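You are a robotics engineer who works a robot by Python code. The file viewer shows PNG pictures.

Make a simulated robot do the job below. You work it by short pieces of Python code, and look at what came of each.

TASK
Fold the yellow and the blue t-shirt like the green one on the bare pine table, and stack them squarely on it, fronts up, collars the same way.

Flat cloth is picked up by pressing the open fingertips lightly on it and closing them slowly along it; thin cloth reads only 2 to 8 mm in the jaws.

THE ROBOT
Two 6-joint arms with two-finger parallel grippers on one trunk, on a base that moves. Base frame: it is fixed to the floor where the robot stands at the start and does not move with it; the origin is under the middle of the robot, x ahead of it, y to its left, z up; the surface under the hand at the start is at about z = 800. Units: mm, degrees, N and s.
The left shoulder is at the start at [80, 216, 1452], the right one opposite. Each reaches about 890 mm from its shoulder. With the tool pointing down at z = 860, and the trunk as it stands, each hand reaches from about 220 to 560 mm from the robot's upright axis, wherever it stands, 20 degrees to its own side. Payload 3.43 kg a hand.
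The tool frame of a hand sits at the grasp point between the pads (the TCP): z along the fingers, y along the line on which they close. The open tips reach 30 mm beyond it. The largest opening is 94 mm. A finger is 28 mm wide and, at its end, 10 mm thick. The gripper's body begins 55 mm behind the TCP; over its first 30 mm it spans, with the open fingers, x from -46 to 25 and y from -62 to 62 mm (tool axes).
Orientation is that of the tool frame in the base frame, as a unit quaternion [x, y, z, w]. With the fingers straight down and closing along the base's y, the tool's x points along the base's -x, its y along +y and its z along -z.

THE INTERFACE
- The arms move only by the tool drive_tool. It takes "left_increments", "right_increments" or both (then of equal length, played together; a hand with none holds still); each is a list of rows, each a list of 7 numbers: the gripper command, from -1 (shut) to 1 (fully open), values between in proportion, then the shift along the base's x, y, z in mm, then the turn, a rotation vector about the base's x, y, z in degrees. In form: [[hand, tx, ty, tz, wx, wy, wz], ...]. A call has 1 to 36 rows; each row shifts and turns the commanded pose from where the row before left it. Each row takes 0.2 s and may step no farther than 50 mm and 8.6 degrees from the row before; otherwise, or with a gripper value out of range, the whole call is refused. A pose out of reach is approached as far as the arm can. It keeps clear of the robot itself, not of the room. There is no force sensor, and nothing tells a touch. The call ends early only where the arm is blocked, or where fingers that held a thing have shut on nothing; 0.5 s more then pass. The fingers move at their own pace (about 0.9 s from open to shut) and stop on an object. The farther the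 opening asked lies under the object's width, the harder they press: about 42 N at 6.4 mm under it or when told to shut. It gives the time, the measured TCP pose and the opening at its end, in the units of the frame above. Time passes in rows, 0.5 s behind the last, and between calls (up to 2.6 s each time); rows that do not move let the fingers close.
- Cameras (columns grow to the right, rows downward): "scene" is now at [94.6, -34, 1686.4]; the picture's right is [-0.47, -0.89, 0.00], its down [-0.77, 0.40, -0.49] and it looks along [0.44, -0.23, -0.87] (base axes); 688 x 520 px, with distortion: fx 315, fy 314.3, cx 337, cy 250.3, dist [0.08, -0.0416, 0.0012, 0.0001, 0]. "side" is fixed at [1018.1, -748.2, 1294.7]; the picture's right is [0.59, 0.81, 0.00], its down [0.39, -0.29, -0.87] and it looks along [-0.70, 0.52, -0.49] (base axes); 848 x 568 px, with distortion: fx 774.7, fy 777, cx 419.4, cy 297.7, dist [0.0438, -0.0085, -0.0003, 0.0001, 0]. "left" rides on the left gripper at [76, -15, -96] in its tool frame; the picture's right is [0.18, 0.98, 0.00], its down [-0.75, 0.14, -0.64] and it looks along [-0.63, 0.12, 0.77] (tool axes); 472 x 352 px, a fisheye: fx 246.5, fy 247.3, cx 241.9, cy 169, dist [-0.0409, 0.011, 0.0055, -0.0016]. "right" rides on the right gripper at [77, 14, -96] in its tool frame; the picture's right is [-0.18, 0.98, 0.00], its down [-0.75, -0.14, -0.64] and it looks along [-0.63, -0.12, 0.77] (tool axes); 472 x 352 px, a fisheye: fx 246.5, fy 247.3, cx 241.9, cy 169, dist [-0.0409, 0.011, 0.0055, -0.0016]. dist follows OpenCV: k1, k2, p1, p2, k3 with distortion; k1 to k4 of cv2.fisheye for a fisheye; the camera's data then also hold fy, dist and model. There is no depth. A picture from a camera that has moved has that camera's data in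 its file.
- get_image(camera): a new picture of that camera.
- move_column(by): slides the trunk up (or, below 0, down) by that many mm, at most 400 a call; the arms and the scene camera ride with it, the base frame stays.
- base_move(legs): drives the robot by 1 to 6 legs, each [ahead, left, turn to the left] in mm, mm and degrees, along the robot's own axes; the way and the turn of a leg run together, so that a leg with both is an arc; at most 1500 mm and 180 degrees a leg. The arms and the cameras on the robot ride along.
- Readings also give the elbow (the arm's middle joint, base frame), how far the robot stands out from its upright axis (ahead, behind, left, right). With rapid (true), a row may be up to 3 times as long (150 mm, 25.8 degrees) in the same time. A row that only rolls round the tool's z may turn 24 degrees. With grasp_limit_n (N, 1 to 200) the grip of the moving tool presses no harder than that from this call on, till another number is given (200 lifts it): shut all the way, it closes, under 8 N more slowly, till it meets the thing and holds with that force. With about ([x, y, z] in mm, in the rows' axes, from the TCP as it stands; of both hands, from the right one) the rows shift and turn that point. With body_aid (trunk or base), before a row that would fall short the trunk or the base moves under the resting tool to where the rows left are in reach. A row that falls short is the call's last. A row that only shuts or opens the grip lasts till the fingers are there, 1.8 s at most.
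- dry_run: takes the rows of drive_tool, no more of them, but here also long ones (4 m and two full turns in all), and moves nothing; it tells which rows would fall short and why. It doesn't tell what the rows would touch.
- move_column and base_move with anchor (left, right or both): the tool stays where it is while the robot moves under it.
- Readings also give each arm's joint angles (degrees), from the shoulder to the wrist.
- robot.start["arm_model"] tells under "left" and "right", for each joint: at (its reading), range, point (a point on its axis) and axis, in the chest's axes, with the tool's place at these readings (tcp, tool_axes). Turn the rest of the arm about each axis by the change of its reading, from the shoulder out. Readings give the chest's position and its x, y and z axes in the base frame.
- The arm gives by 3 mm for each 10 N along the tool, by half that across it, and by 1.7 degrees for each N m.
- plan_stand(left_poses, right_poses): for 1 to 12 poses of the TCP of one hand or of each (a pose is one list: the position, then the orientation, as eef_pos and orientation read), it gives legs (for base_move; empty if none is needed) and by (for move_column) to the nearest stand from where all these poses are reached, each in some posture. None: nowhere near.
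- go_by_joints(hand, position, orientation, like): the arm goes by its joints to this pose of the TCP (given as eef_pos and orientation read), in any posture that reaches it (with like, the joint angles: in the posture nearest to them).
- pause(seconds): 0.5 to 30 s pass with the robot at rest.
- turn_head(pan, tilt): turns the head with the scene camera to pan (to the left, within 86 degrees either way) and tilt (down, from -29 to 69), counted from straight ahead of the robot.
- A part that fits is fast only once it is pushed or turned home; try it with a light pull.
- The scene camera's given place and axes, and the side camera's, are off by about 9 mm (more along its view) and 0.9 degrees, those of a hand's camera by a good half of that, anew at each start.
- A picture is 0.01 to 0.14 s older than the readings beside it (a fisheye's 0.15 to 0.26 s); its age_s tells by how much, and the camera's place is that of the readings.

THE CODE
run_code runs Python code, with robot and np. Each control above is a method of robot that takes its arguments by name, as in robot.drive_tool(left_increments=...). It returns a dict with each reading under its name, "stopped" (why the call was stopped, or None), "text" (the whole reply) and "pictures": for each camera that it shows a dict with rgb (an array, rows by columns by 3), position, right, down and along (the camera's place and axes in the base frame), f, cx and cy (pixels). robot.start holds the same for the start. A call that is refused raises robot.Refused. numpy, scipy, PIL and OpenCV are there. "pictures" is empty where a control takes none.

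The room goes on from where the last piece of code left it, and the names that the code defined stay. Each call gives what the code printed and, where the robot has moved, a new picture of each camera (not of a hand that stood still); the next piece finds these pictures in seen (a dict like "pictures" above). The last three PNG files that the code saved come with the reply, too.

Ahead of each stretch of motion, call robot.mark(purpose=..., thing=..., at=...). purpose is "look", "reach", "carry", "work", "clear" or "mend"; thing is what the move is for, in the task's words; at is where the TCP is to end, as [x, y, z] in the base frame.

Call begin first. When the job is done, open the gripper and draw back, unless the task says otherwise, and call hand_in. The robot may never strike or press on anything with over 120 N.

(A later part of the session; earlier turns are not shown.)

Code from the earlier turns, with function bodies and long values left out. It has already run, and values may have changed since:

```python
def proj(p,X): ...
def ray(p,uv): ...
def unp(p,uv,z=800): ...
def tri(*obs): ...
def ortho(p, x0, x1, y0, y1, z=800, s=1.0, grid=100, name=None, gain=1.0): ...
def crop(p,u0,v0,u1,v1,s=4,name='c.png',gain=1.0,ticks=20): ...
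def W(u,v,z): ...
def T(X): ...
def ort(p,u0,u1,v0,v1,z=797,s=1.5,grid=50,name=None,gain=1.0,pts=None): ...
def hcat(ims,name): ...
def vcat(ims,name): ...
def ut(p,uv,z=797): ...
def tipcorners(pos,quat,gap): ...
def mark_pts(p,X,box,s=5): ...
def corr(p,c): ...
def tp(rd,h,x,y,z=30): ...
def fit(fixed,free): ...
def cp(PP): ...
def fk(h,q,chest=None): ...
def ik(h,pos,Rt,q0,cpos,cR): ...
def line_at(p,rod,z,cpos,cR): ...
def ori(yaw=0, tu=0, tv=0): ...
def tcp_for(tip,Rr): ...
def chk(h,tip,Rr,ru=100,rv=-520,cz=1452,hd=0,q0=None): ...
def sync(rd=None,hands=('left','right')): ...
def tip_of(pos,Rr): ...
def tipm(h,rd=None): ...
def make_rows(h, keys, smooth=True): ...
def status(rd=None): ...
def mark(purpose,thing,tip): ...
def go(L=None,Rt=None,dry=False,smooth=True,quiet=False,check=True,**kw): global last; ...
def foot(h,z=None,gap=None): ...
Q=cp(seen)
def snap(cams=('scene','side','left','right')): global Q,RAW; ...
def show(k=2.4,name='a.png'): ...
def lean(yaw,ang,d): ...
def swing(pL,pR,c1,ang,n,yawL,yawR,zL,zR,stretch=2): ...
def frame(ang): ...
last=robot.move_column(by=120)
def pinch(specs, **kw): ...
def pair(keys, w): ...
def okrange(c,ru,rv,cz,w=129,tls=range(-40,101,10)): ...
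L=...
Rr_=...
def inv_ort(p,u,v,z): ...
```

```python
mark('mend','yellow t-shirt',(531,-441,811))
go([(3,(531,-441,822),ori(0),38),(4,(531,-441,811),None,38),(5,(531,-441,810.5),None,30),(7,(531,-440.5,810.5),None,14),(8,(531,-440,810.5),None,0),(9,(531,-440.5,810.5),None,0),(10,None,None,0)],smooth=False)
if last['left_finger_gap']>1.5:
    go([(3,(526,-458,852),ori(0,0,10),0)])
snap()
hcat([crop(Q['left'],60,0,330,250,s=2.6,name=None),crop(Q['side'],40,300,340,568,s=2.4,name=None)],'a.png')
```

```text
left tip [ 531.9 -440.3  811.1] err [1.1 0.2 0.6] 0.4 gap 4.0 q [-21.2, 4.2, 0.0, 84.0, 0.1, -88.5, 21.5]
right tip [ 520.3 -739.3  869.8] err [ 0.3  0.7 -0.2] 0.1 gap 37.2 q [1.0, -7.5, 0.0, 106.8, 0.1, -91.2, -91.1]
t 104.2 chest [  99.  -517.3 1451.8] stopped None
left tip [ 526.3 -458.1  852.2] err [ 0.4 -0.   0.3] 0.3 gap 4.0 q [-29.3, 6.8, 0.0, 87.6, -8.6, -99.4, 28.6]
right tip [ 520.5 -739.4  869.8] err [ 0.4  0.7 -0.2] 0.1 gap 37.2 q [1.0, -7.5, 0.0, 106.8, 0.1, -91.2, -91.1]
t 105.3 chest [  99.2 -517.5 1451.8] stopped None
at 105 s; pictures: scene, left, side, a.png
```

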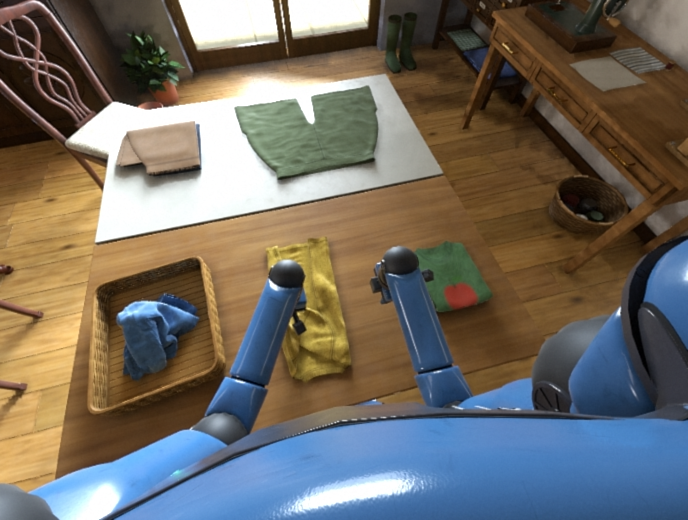

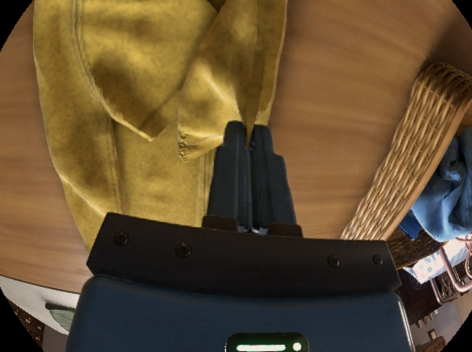

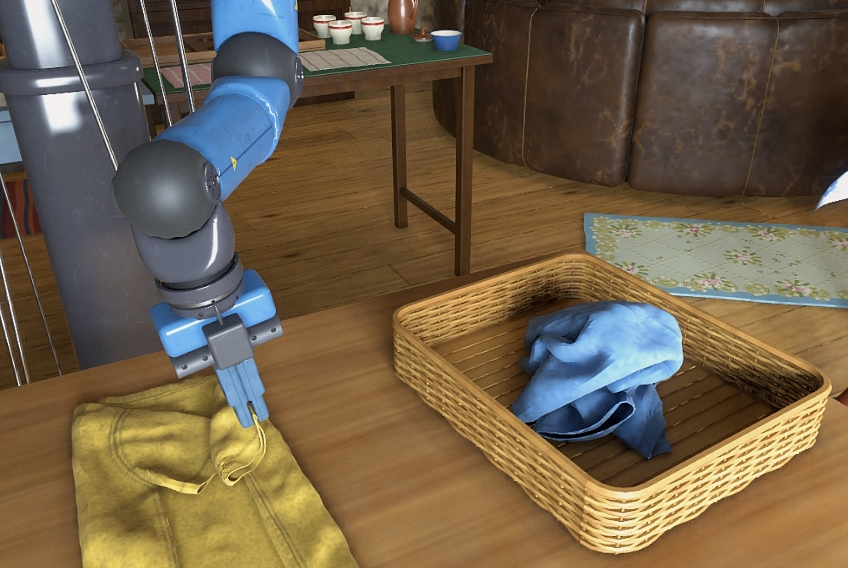

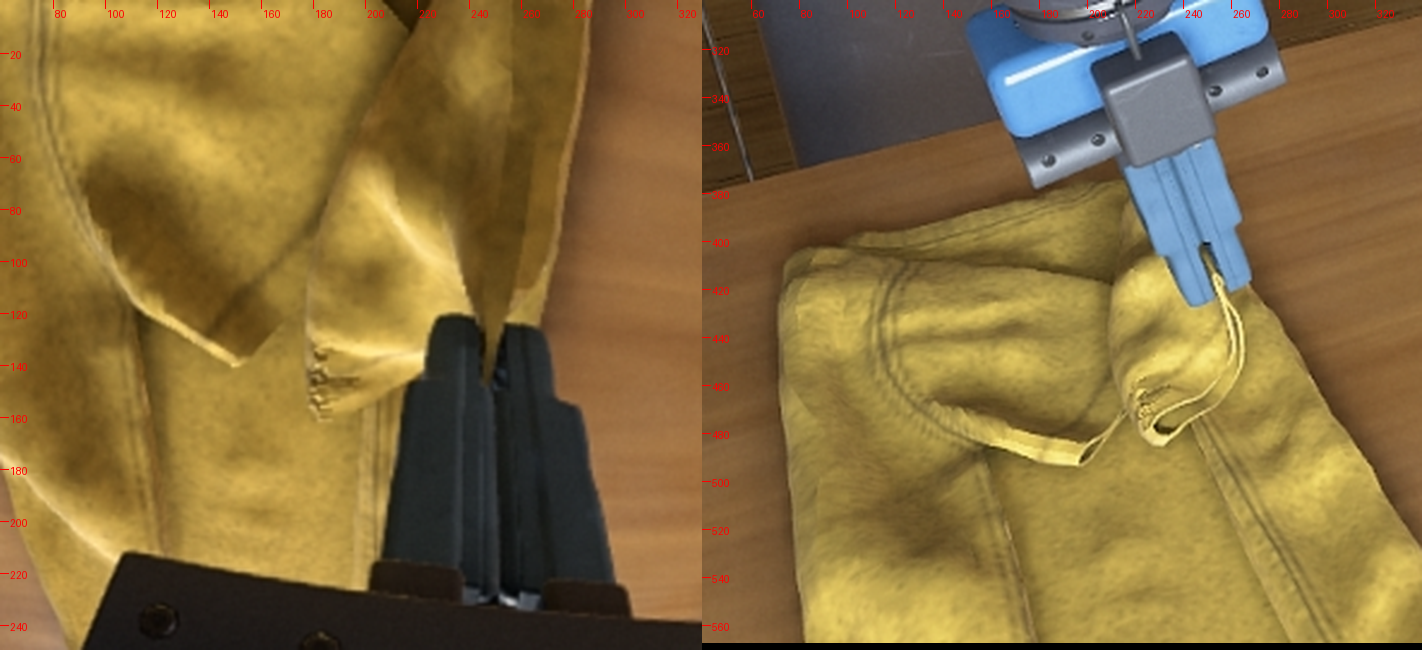

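```python
status()
mark('mend','yellow t-shirt',(482,-566,826))
go([(3,(510,-500,872),lean(-22,14,(.4,.9)),0),(6,(492,-545,856),lean(-44,22,(.7,.7)),0),(9,(482,-568,826),lean(-59,28,(.86,.52)),0)])
snap()
hcat([ort(Q['scene'],300,850,-700,-350,z=810,s=1.5),crop(Q['side'],0,300,340,568,s=2.6,name=None)],'a.png')
```

```text
left tip [ 526.3 -458.1  852.2] err [ 0.4 -0.   0.3] 0.3 gap 4.0 q [-29.3, 6.8, 0.0, 87.6, -8.6, -99.4, 28.6]
right tip [ 520.5 -739.4  869.8] err [ 0.4  0.7 -0.2] 0.1 gap 37.2 q [1.0, -7.5, 0.0, 106.8, 0.1, -91.2, -91.1]
t 105.3 chest [  99.2 -517.5 1451.8] stopped None
left tip [ 482.6 -567.6  826.5] err [0.8 0.3 0.6] 0.3 gap 4.0 q [-56.8, 5.5, 0.0, 80.4, -27.8, -85.6, 0.0]
right tip [ 520.3 -739.1  869.9] err [ 0.2  0.9 -0.1] 0.1 gap 37.2 q [1.0, -7.5, 0.0, 106.8, 0.1, -91.2, -91.1]
t 107.6 chest [  98.9 -517.1 1451.8] stopped None
at 108 s; pictures: scene, left, side, a.png
```

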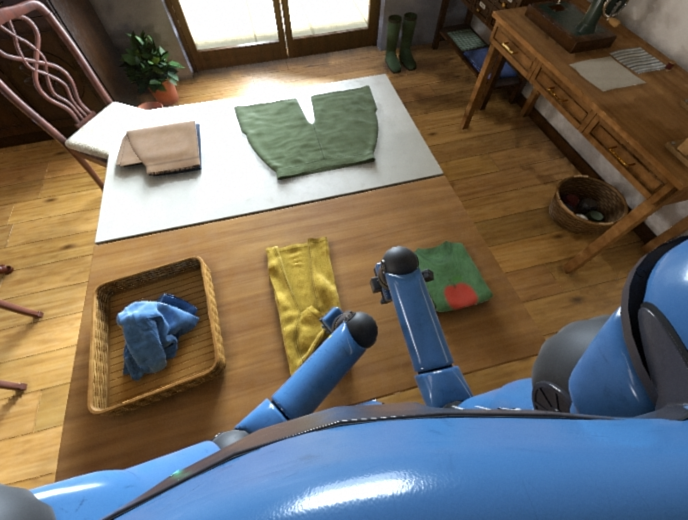

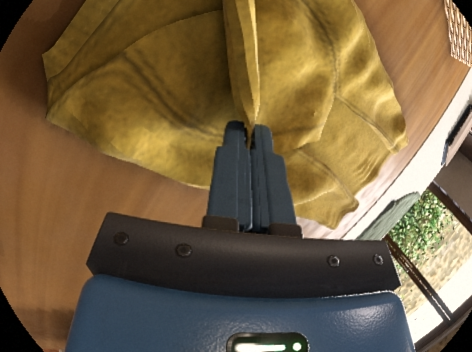

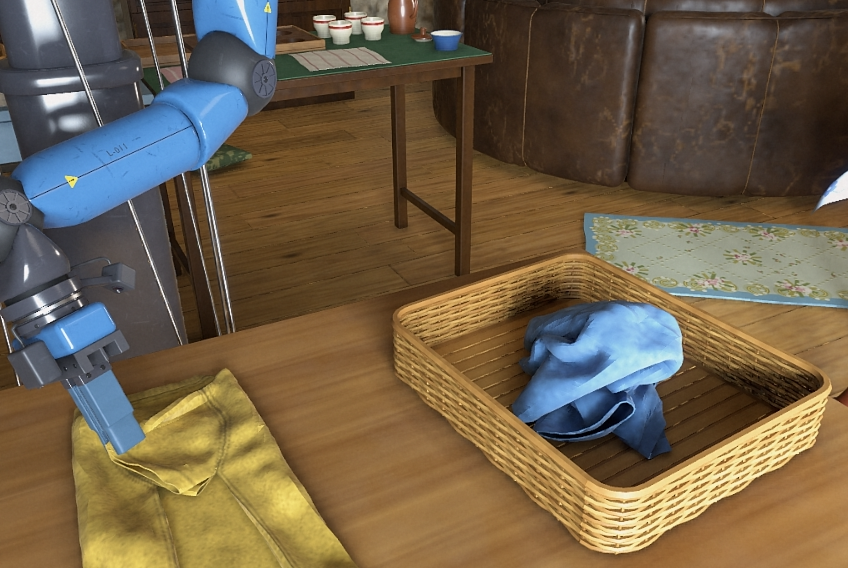

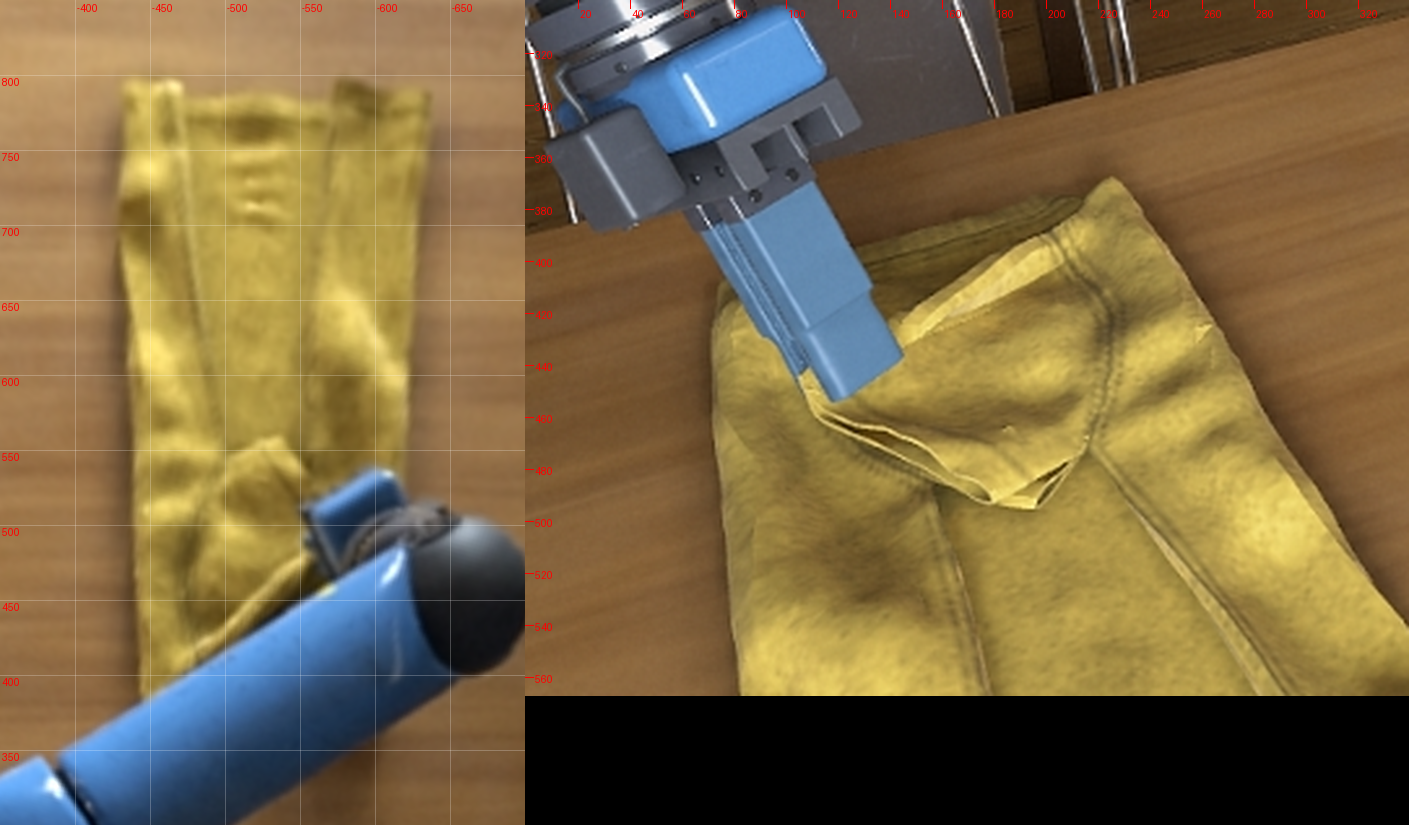

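```python
status()
mark('clear','yellow t-shirt',(600,-490,865))
go([(1,(481,-569,820),None,0),(3,(479,-570,821),None,20),(6,(452,-586,826),None,24),(9,(470,-570,868),lean(-45,20,(.86,.52)),30),(15,(620,-480,862),ori(0,4),36)],
   [(6,None,None,None),(15,(630,-720,855),ori(90,8),36)])
mark('mend','yellow t-shirt',(762,-462,835))
last=robot.move_column(by=-130,anchor='both'); sync()
go([(5,(760,-464,838),ori(0),36)])
snap()
hcat([ort(Q['scene'],300,850,-700,-350,z=810,s=1.5),ort(Q['left'],660,860,-660,-390,z=808,s=3.3,pts=foot('left'),grid=20)],'a.png')
```

```text
left tip [ 482.6 -567.6  826.5] err [0.8 0.3 0.6] 0.3 gap 4.0 q [-56.8, 5.5, 0.0, 80.4, -27.8, -85.6, 0.0]
right tip [ 520.3 -739.1  869.9] err [ 0.2  0.9 -0.1] 0.1 gap 37.2 q [1.0, -7.5, 0.0, 106.8, 0.1, -91.2, -91.1]
t 107.6 chest [  98.9 -517.1 1451.8] stopped None
Traceback (most recent call last):
  File "code52", line 4, in <module>
    go([(1,(481,-569,820),None,0),(3,(479,-570,821),None,20),(6,(452,-586,826),None,24),(9,(470,-570,868),lean(-45,20,(.86,.52)),30),(15,(620,-480,862),ori(0,4),36)],
    ~~^^^^^^^^^^^^^^^^^^^^^^^^^^^^^^^^^^^^^^^^^^^^^^^^^^^^^^^^^^^^^^^^^^^^^^^^^^^^^^^^^^^^^^^^^^^^^^^^^^^^^^^^^^^^^^^^^^^^^^^^^^^^^^^^^^^^^^^^^^^^^^^^^^^^^^^^^^^^^^^^
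  File "code15", line 14, in go
    if 'would fall short' in txt: raise RuntimeError(txt)
                                  ^^^^^^^^^^^^^^^^^^^^^^^
RuntimeError: left hand would fall short: row 1, 4, 5, 6 (row 1: the arm would meet the robot's body; short by 4.0 mm and 0.0 degrees; another posture of the arm reaches the last pose; with body_aid the robot looks for a place from which the rows are in reach)
at 108 s; pictures: scene, side
```

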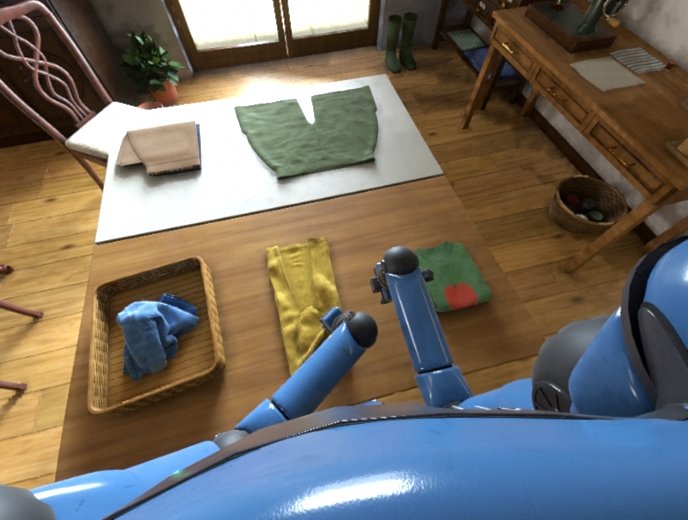

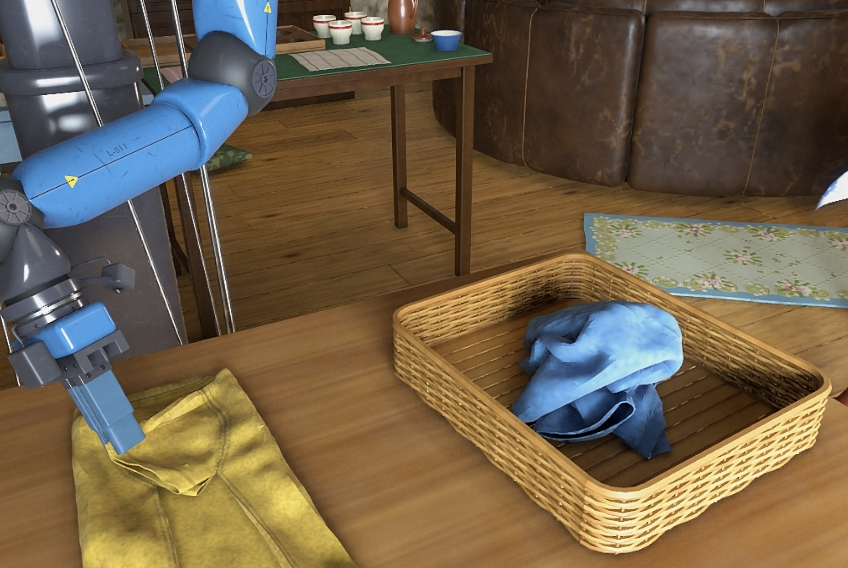

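```python
dd=(.86,.52)
L=[(1,(481,-569,821),lean(-59,25,dd),0),(3,(479,-570,821),lean(-59,22,dd),20),(6,(452,-586,826),lean(-59,8,dd),24),(9,(470,-570,868),lean(-45,6,dd),30),(15,(620,-480,862),ori(0,4),36)]
Rr_=[(15,(630,-720,855),ori(90,8),36)]
mark('clear','yellow t-shirt',(620,-480,862))
go(L,Rr_)
mark('mend','yellow t-shirt',(760,-464,838))
last=robot.move_column(by=-130,anchor='both'); sync()
go([(5,(760,-464,838),ori(0),36)])
snap()
hcat([ort(Q['scene'],300,850,-700,-350,z=810,s=1.5),ort(Q['left'],660,860,-660,-390,z=808,s=3.3,pts=foot('left'),grid=20)],'a.png')
```

```text
left tip [ 620.6 -479.6  863. ] err [0.7 0.5 1. ] 0.4 gap 34.8 q [-22.5, 17.1, 0.0, 76.1, -1.3, -89.8, 22.8]
right tip [ 630.6 -718.6  855.6] err [0.5 1.4 0.6] 0.1 gap 37.2 q [-2.2, 10.1, 0.0, 84.2, -0.3, -86.2, -88.0]
t 111.3 chest [  98.8 -517.4 1451.8] stopped None
left tip [ 759.4 -464.2  836.7] err [-0.6 -0.1 -1.3] 0.1 gap 34.8 q [-15.5, 45.0, 0.0, 48.1, 0.1, -93.0, 15.7]
right tip [ 631.5 -719.1  855.1] err [ 0.1  0.  -0.6] 0.0 gap 37.2 q [-2.1, 13.3, 0.0, 103.5, -0.3, -108.6, -88.2]
t 115.9 chest [  99.5 -517.3 1322.1] stopped None
at 116 s; pictures: scene, right, left, side, a.png
```

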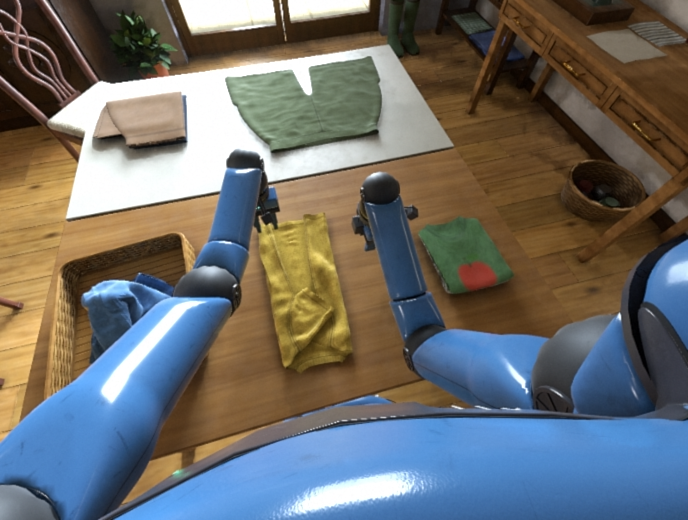

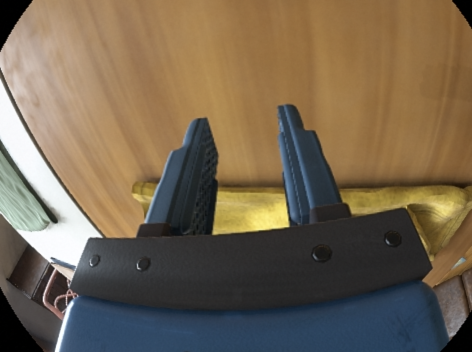

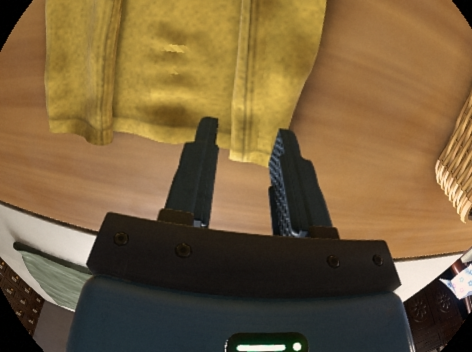

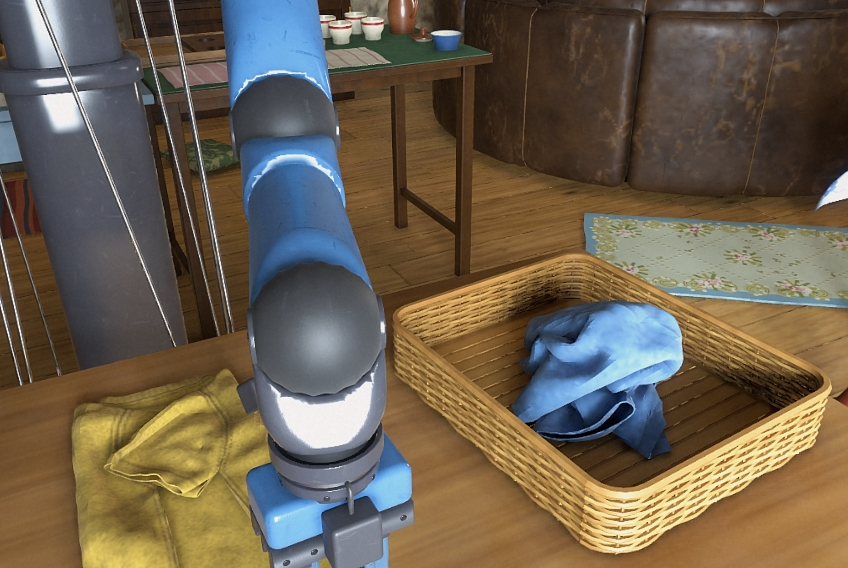

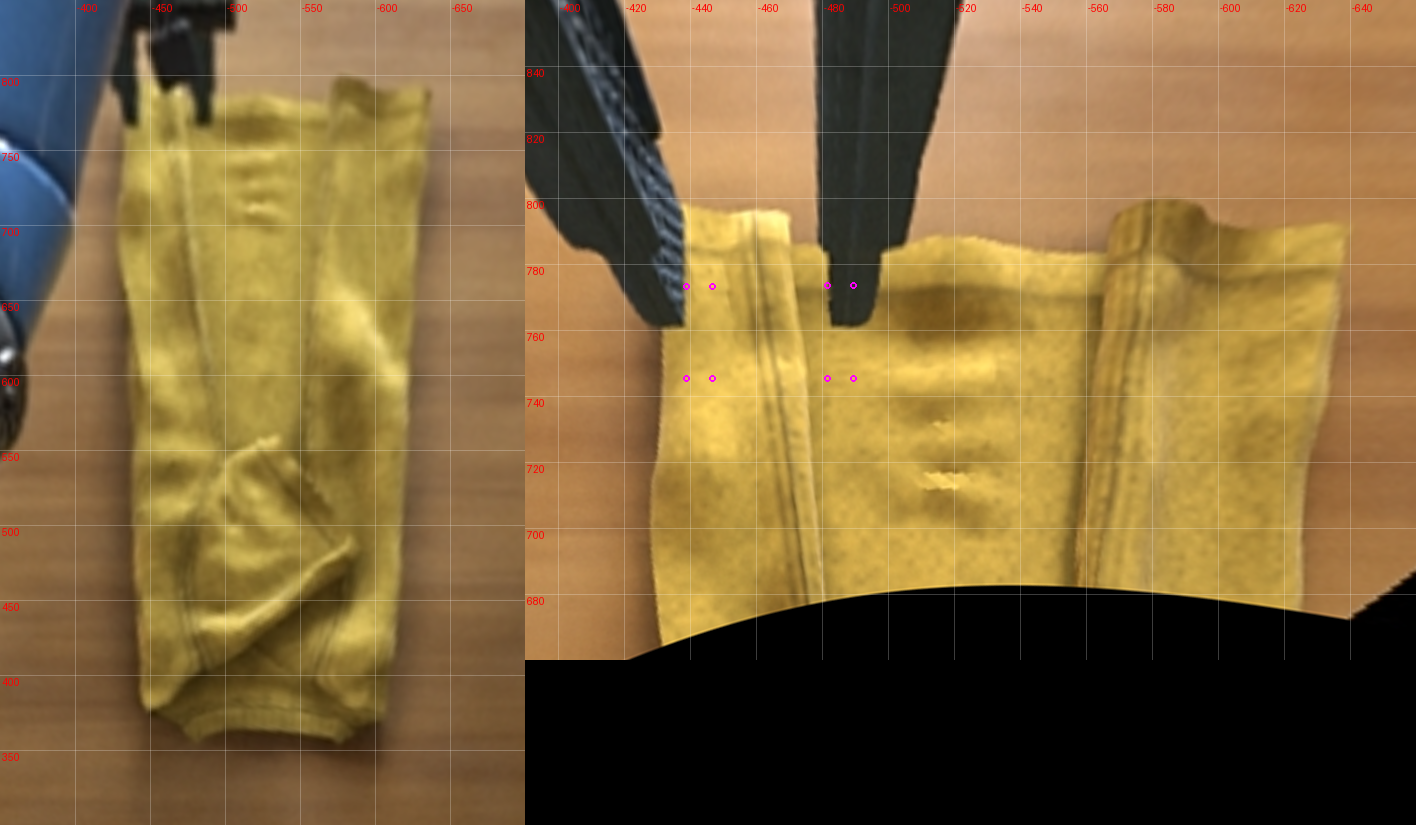

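```python
mark('mend','yellow t-shirt',(752,-455,806))
go([(2,(754,-466,816),None,32),(3,(754,-466,806.5),None,32),(4,(754,-465.5,806.5),None,26),(6,(754,-460,806.5),None,13),(7,(754,-456,806.5),None,0),(8,(754,-454,806.5),None,0),(9,None,None,0)],smooth=False)
if last['left_finger_gap']>1.5:
    go([(3,(754,-470,834),ori(0,0,6),0)])
snap()
hcat([crop(Q['left'],60,0,360,250,s=2.6,name=None,gain=1.2),ort(Q['scene'],550,850,-700,-350,z=810,s=1.8)],'a.png')
```

```text
left tip [ 753.3 -454.4  805.3] err [-0.7 -0.4 -1.2] 0.1 gap 4.4 q [-14.7, 43.7, 0.0, 44.9, 0.0, -88.5, 15.0]
right tip [ 631.2 -719.2  855.3] err [-0.2 -0.  -0.4] 0.0 gap 37.2 q [-2.1, 13.3, 0.0, 103.5, -0.3, -108.6, -88.2]
t 118.6 chest [  99.  -517.3 1322.1] stopped None
left tip [ 752.8 -470.1  833. ] err [-1.3  0.1 -0.9] 0.5 gap 4.4 q [-18.4, 45.7, 0.0, 45.9, -5.5, -93.2, 18.4]
right tip [ 631.3 -719.3  855.2] err [-0.1 -0.1 -0.5] 0.0 gap 37.2 q [-2.1, 13.3, 0.0, 103.5, -0.3, -108.6, -88.2]
t 119.9 chest [  99.3 -517.3 1322.1] stopped None
at 120 s; pictures: scene, left, side, a.png
```

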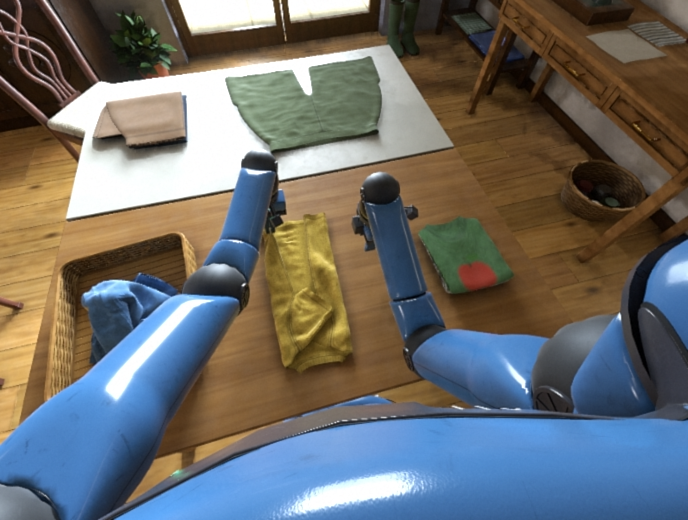

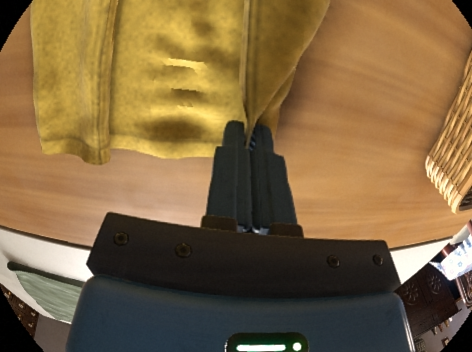

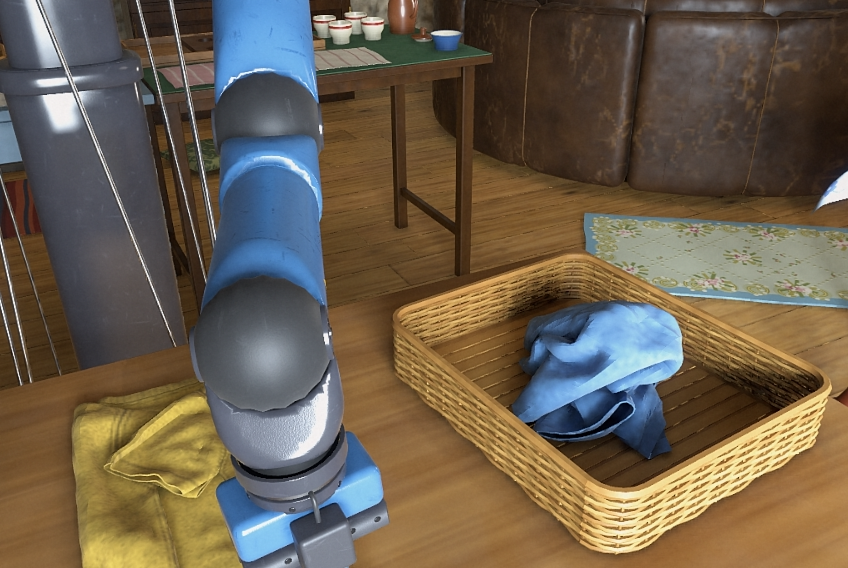

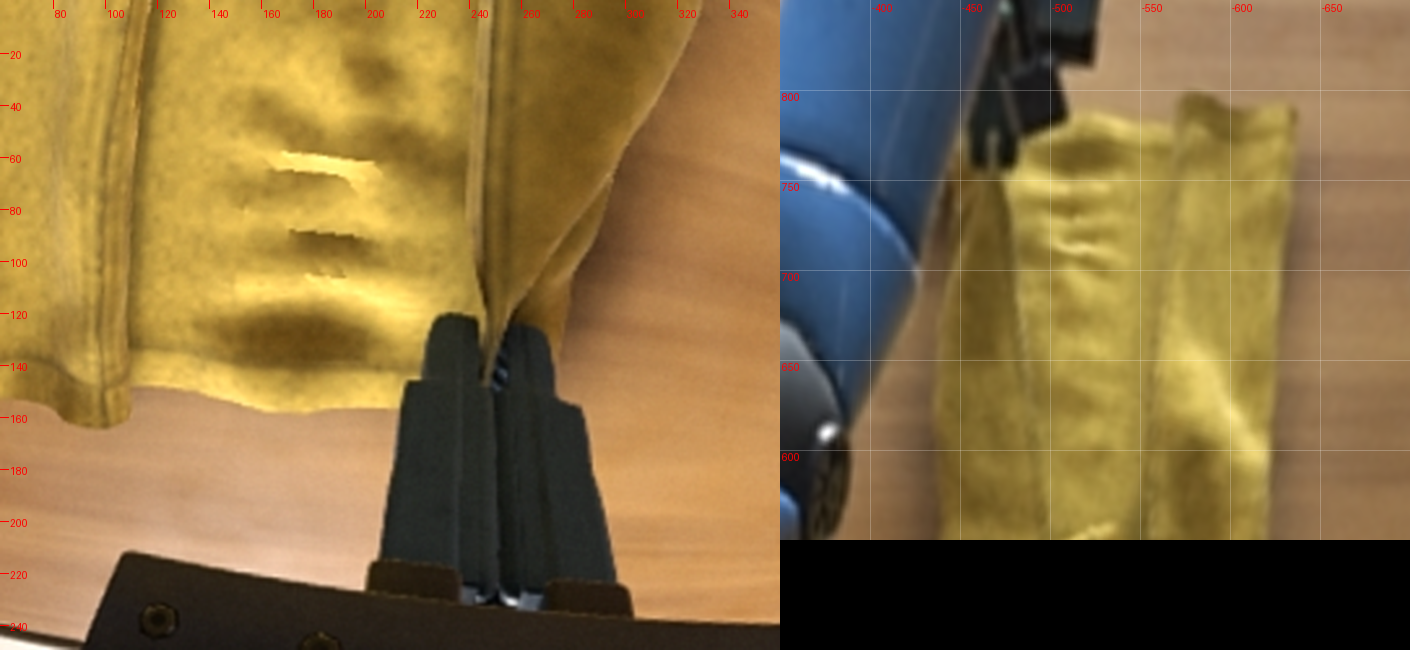

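```python
mark('mend','yellow t-shirt',(752,-510,816))
go([(2,(753,-495,833),ori(0,5,10),0),(5,(752,-511,817),ori(0,10,16),0)])
snap()
hcat([ort(Q['left'],660,860,-660,-390,z=808,s=3,grid=20,gain=1.2),ort(Q['scene'],550,850,-700,-350,z=810,s=1.8)],'a.png')
```

```text
left tip [ 751.5 -511.   816.2] err [-0.6  0.2 -0.8] 0.4 gap 4.4 q [-27.0, 44.8, 0.0, 42.4, -18.6, -85.6, 28.1]
right tip [ 631.1 -719.2  855.3] err [-0.3 -0.  -0.4] 0.0 gap 37.2 q [-2.1, 13.3, 0.0, 103.5, -0.3, -108.6, -88.2]
t 121.6 chest [  99.  -517.3 1322.1] stopped None
at 122 s; pictures: scene, left, side, a.png
```

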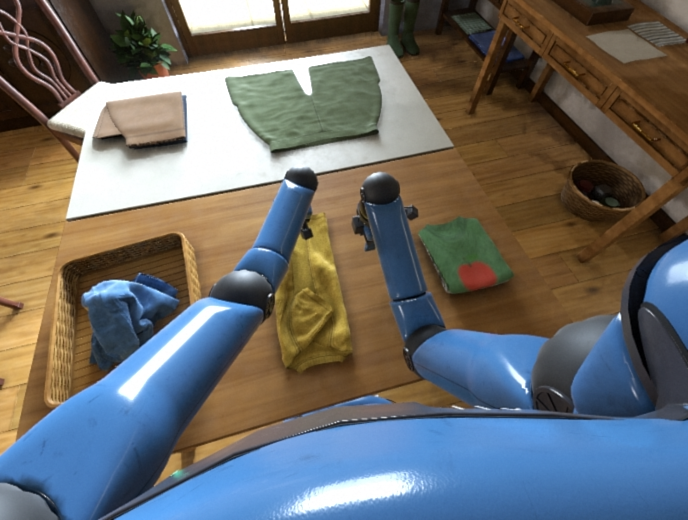

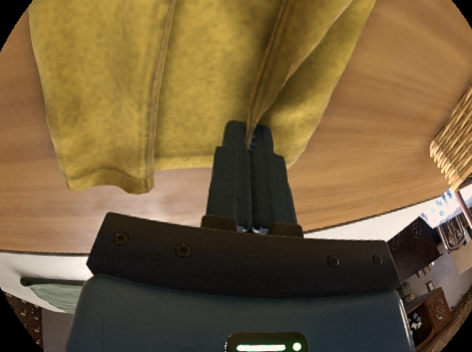

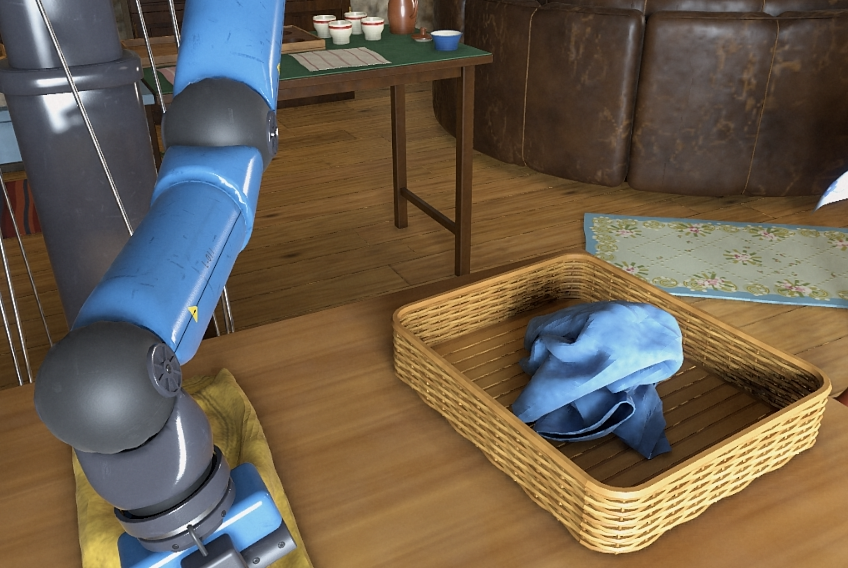

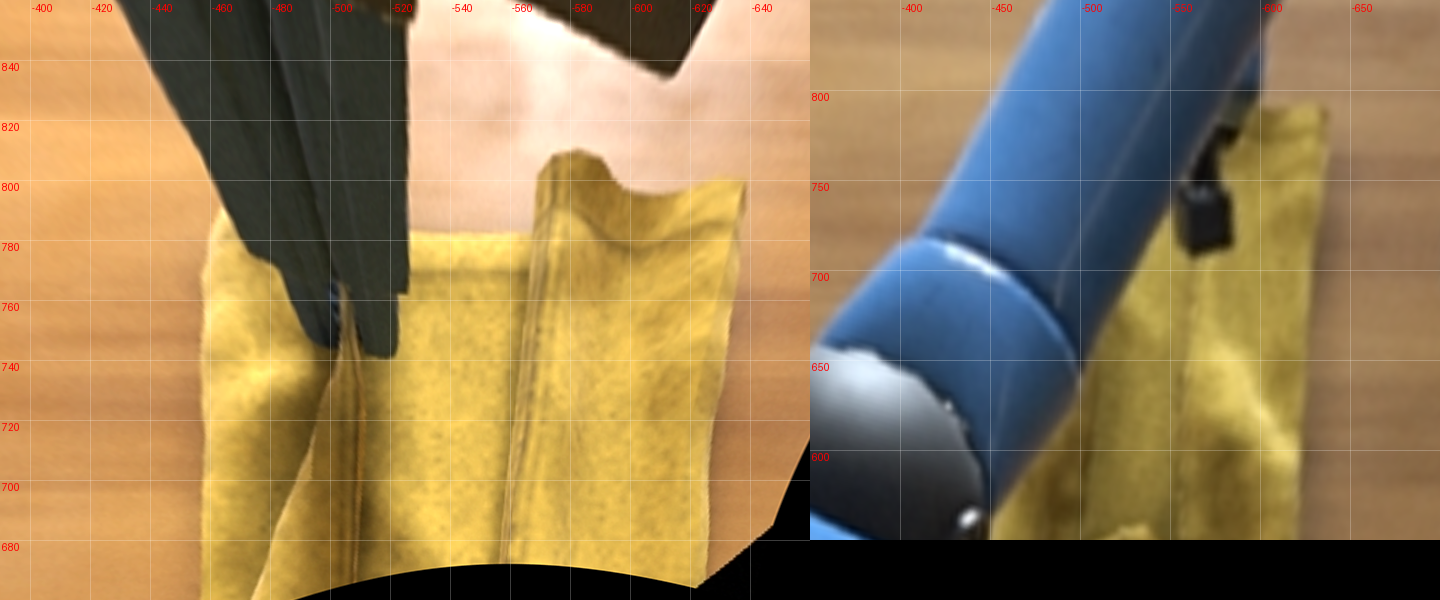

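```python
mark('clear','yellow t-shirt',(745,-490,855))
go([(2,(752,-513,817),None,20),(4,(752,-536,822),ori(0,10,10),24),(7,(745,-515,856),ori(-20,8,2),34),(15,(745,-478,850),ori(-88,4,0),38)],
   [(7,None,None,None),(15,(735,-625,850),ori(90,4),38)])
mark('reach','yellow t-shirt',(781,-477,825))
last=robot.move_column(by=-45,anchor='both'); sync()
go([(3,(781,-477,827),ori(-90),38)],[(3,(781,-612,827),ori(90),38)])
snap()
hcat([ort(Q['left'],660,860,-660,-420,z=808,s=2.9,grid=20,gain=1.1,pts=foot('left')),ort(Q['right'],660,860,-660,-420,z=808,s=2.9,grid=20,gain=1.1,pts=foot('right'))],'a.png')
```

```text
left tip [ 744.5 -478.4  848.6] err [-0.4 -0.3 -1.4] 0.3 gap 37.6 q [-17.6, 39.2, 0.0, 60.7, -1.1, -96.3, -70.6]
right tip [ 734.5 -624.2  849.8] err [-0.6  0.9 -0.2] 0.2 gap 37.2 q [-11.7, 34.1, 0.0, 70.1, -1.1, -100.2, -78.7]
t 130.1 chest [  98.9 -517.5 1322.1] stopped None
left tip [ 780.3 -476.9  826.9] err [-0.6  0.1 -0.1] 0.2 gap 37.6 q [-16.1, 51.8, 0.0, 41.3, 0.1, -93.2, -73.7]
right tip [ 780.3 -611.2  826.8] err [-0.7  0.7 -0.2] 0.2 gap 37.2 q [-11.5, 48.0, 0.0, 48.5, 0.2, -96.4, -78.6]
t 132.6 chest [  98.8 -517.2 1277.4] stopped None
at 133 s; pictures: scene, right, left, side, a.png
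```

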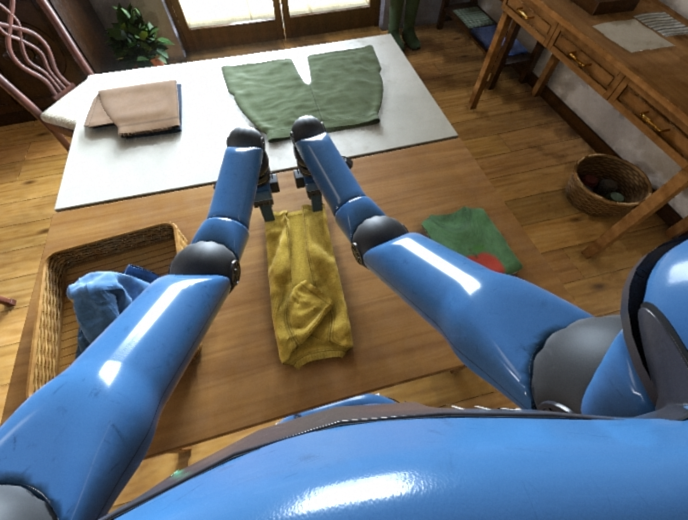

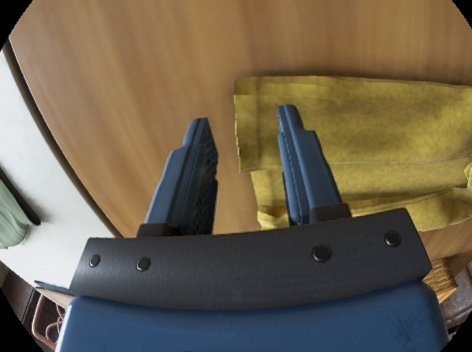

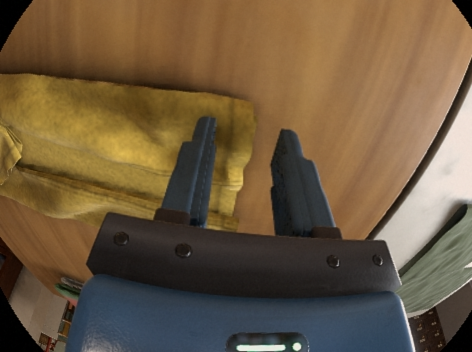

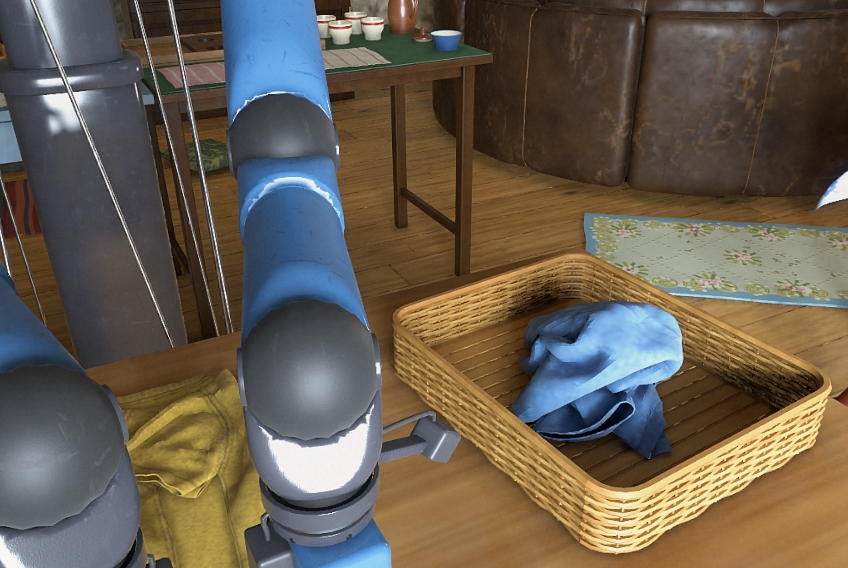

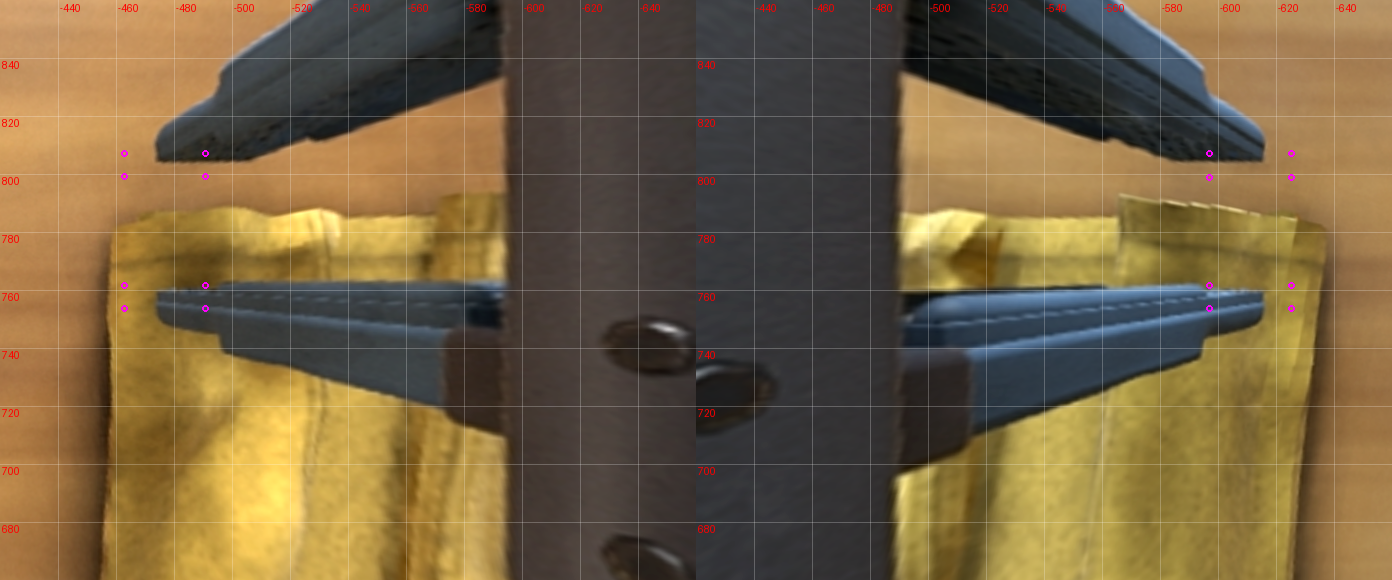

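```python
mark('reach','yellow t-shirt',(760,-480,804))
pinch({'left':((775,-480),(-1,0),-90,38,805,2),'right':((775,-610),(-1,0),90,38,805,3)})
if min(last['left_finger_gap'],last['right_finger_gap'])>1.5:
    mark('work','yellow t-shirt',(720,-478,880))
    L,Rr_=pair([(4,(725,-543,880),0,18,0)],130); go(L,Rr_)
snap(); show()
```

```text
left tip [ 758.  -480.1  804.1] err [-0.4 -0.1  0.9] 0.0 gap 4.8 q [-16.7, 48.2, 0.0, 44.1, 0.6, -94.2, -73.1]
right tip [ 758.4 -609.7  804.6] err [-0.1  0.3  1.4] 0.1 gap 4.8 q [-11.9, 45.8, 0.0, 48.6, 0.6, -97.4, -78.2]
t 140.5 chest [  98.8 -517.2 1277.4] stopped None
left tip [ 724.1 -477.9  880.8] err [-0.8  0.1  0.9] 0.3 gap 4.4 q [-20.3, 29.4, 0.0, 90.2, -6.3, -103.0, -72.0]
right tip [ 723.8 -607.5  880.3] err [-1.1  0.4  0.4] 0.2 gap 4.4 q [-15.0, 27.2, 0.0, 94.0, -4.6, -103.8, -76.9]
t 142.4 chest [  99.5 -517.2 1277.4] stopped None
at 143 s; pictures: scene, right, left, side, a.png
```

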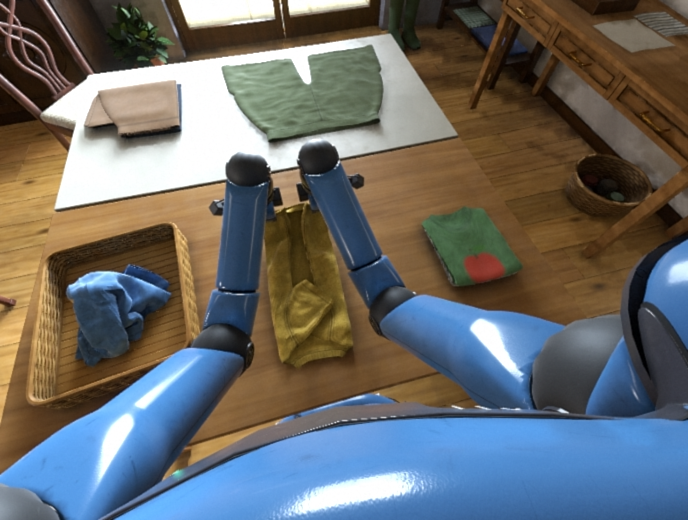

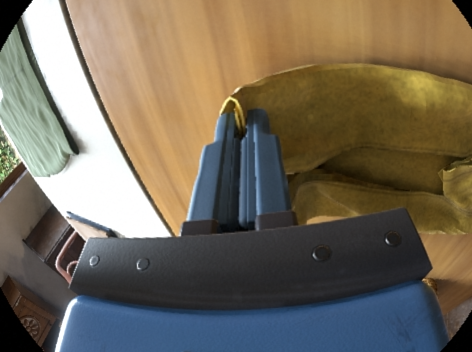

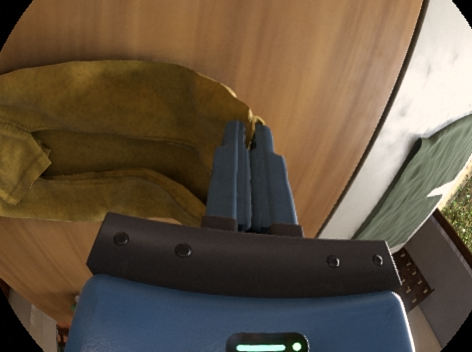

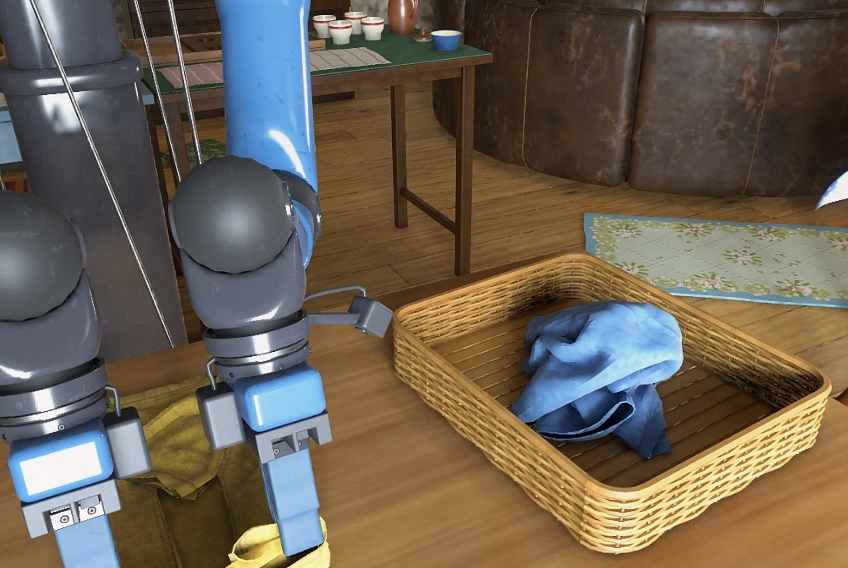

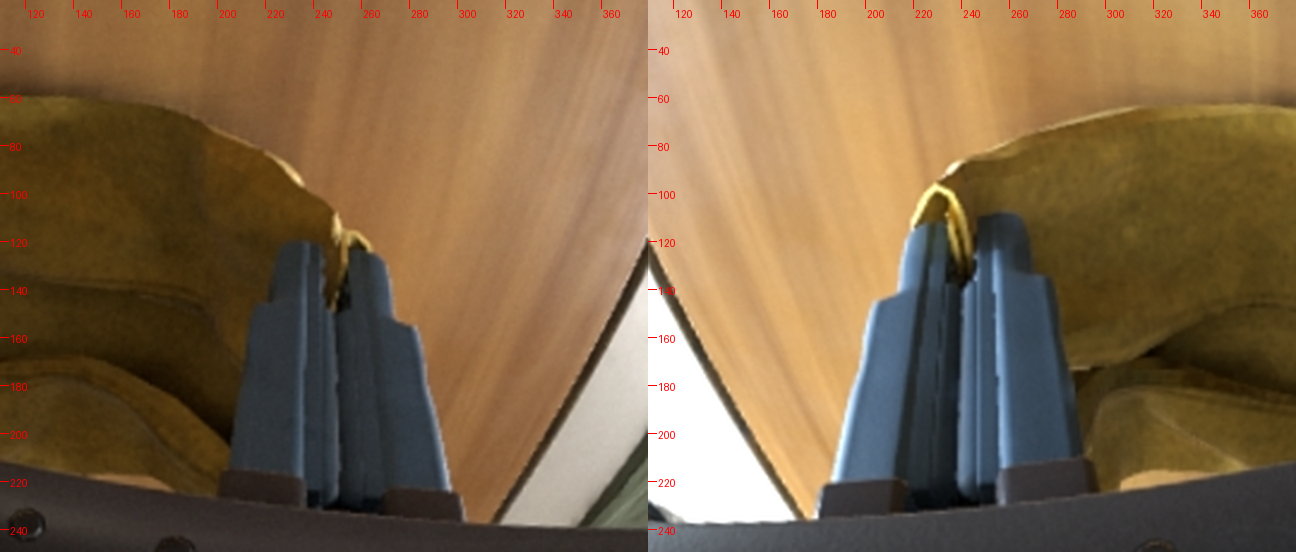

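```python
hcat([crop(Q['side'],200,470,350,568,s=5,name=None),crop(Q['scene'],250,180,340,260,s=6,name=None,gain=1.3)],'a.png')
```

```text
at 143 s; pictures: a.png
```

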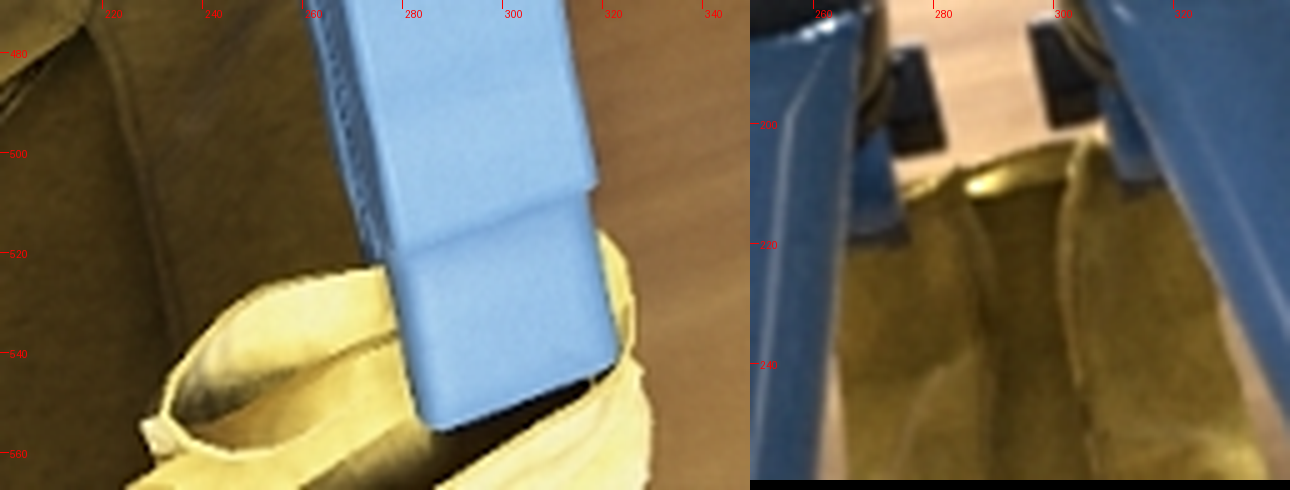

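```python
mark('work','yellow t-shirt',(412,-460,828))
last=robot.move_column(by=170,anchor='both'); sync()
L,Rr_=pair([(3,(660,-540,940),0,24,0),(6,(570,-534,955),0,26,0),(9,(478,-528,908),0,26,0),(13,(412,-525,828),0,26,0)],130)
go(L,Rr_)
snap()
hcat([ort(Q['scene'],300,650,-700,-350,z=812,s=2),crop(Q['side'],0,300,340,568,s=2.2,name=None)],'a.png')
```

```text
left tip [ 412.3 -460.5  828.6] err [ 0.4 -0.6  0.6] 0.4 gap 4.4 q [-50.5, -23.1, 0.0, 109.7, -20.9, -71.1, -34.9]
right tip [ 412.4 -589.5  828.2] err [0.4 0.6 0.2] 0.2 gap 4.4 q [-47.9, -25.0, 0.0, 110.7, -20.5, -68.9, -37.7]
t 149.2 chest [  99.2 -517.1 1444.2] stopped None
at 150 s; pictures: scene, right, left, side, a.png
```

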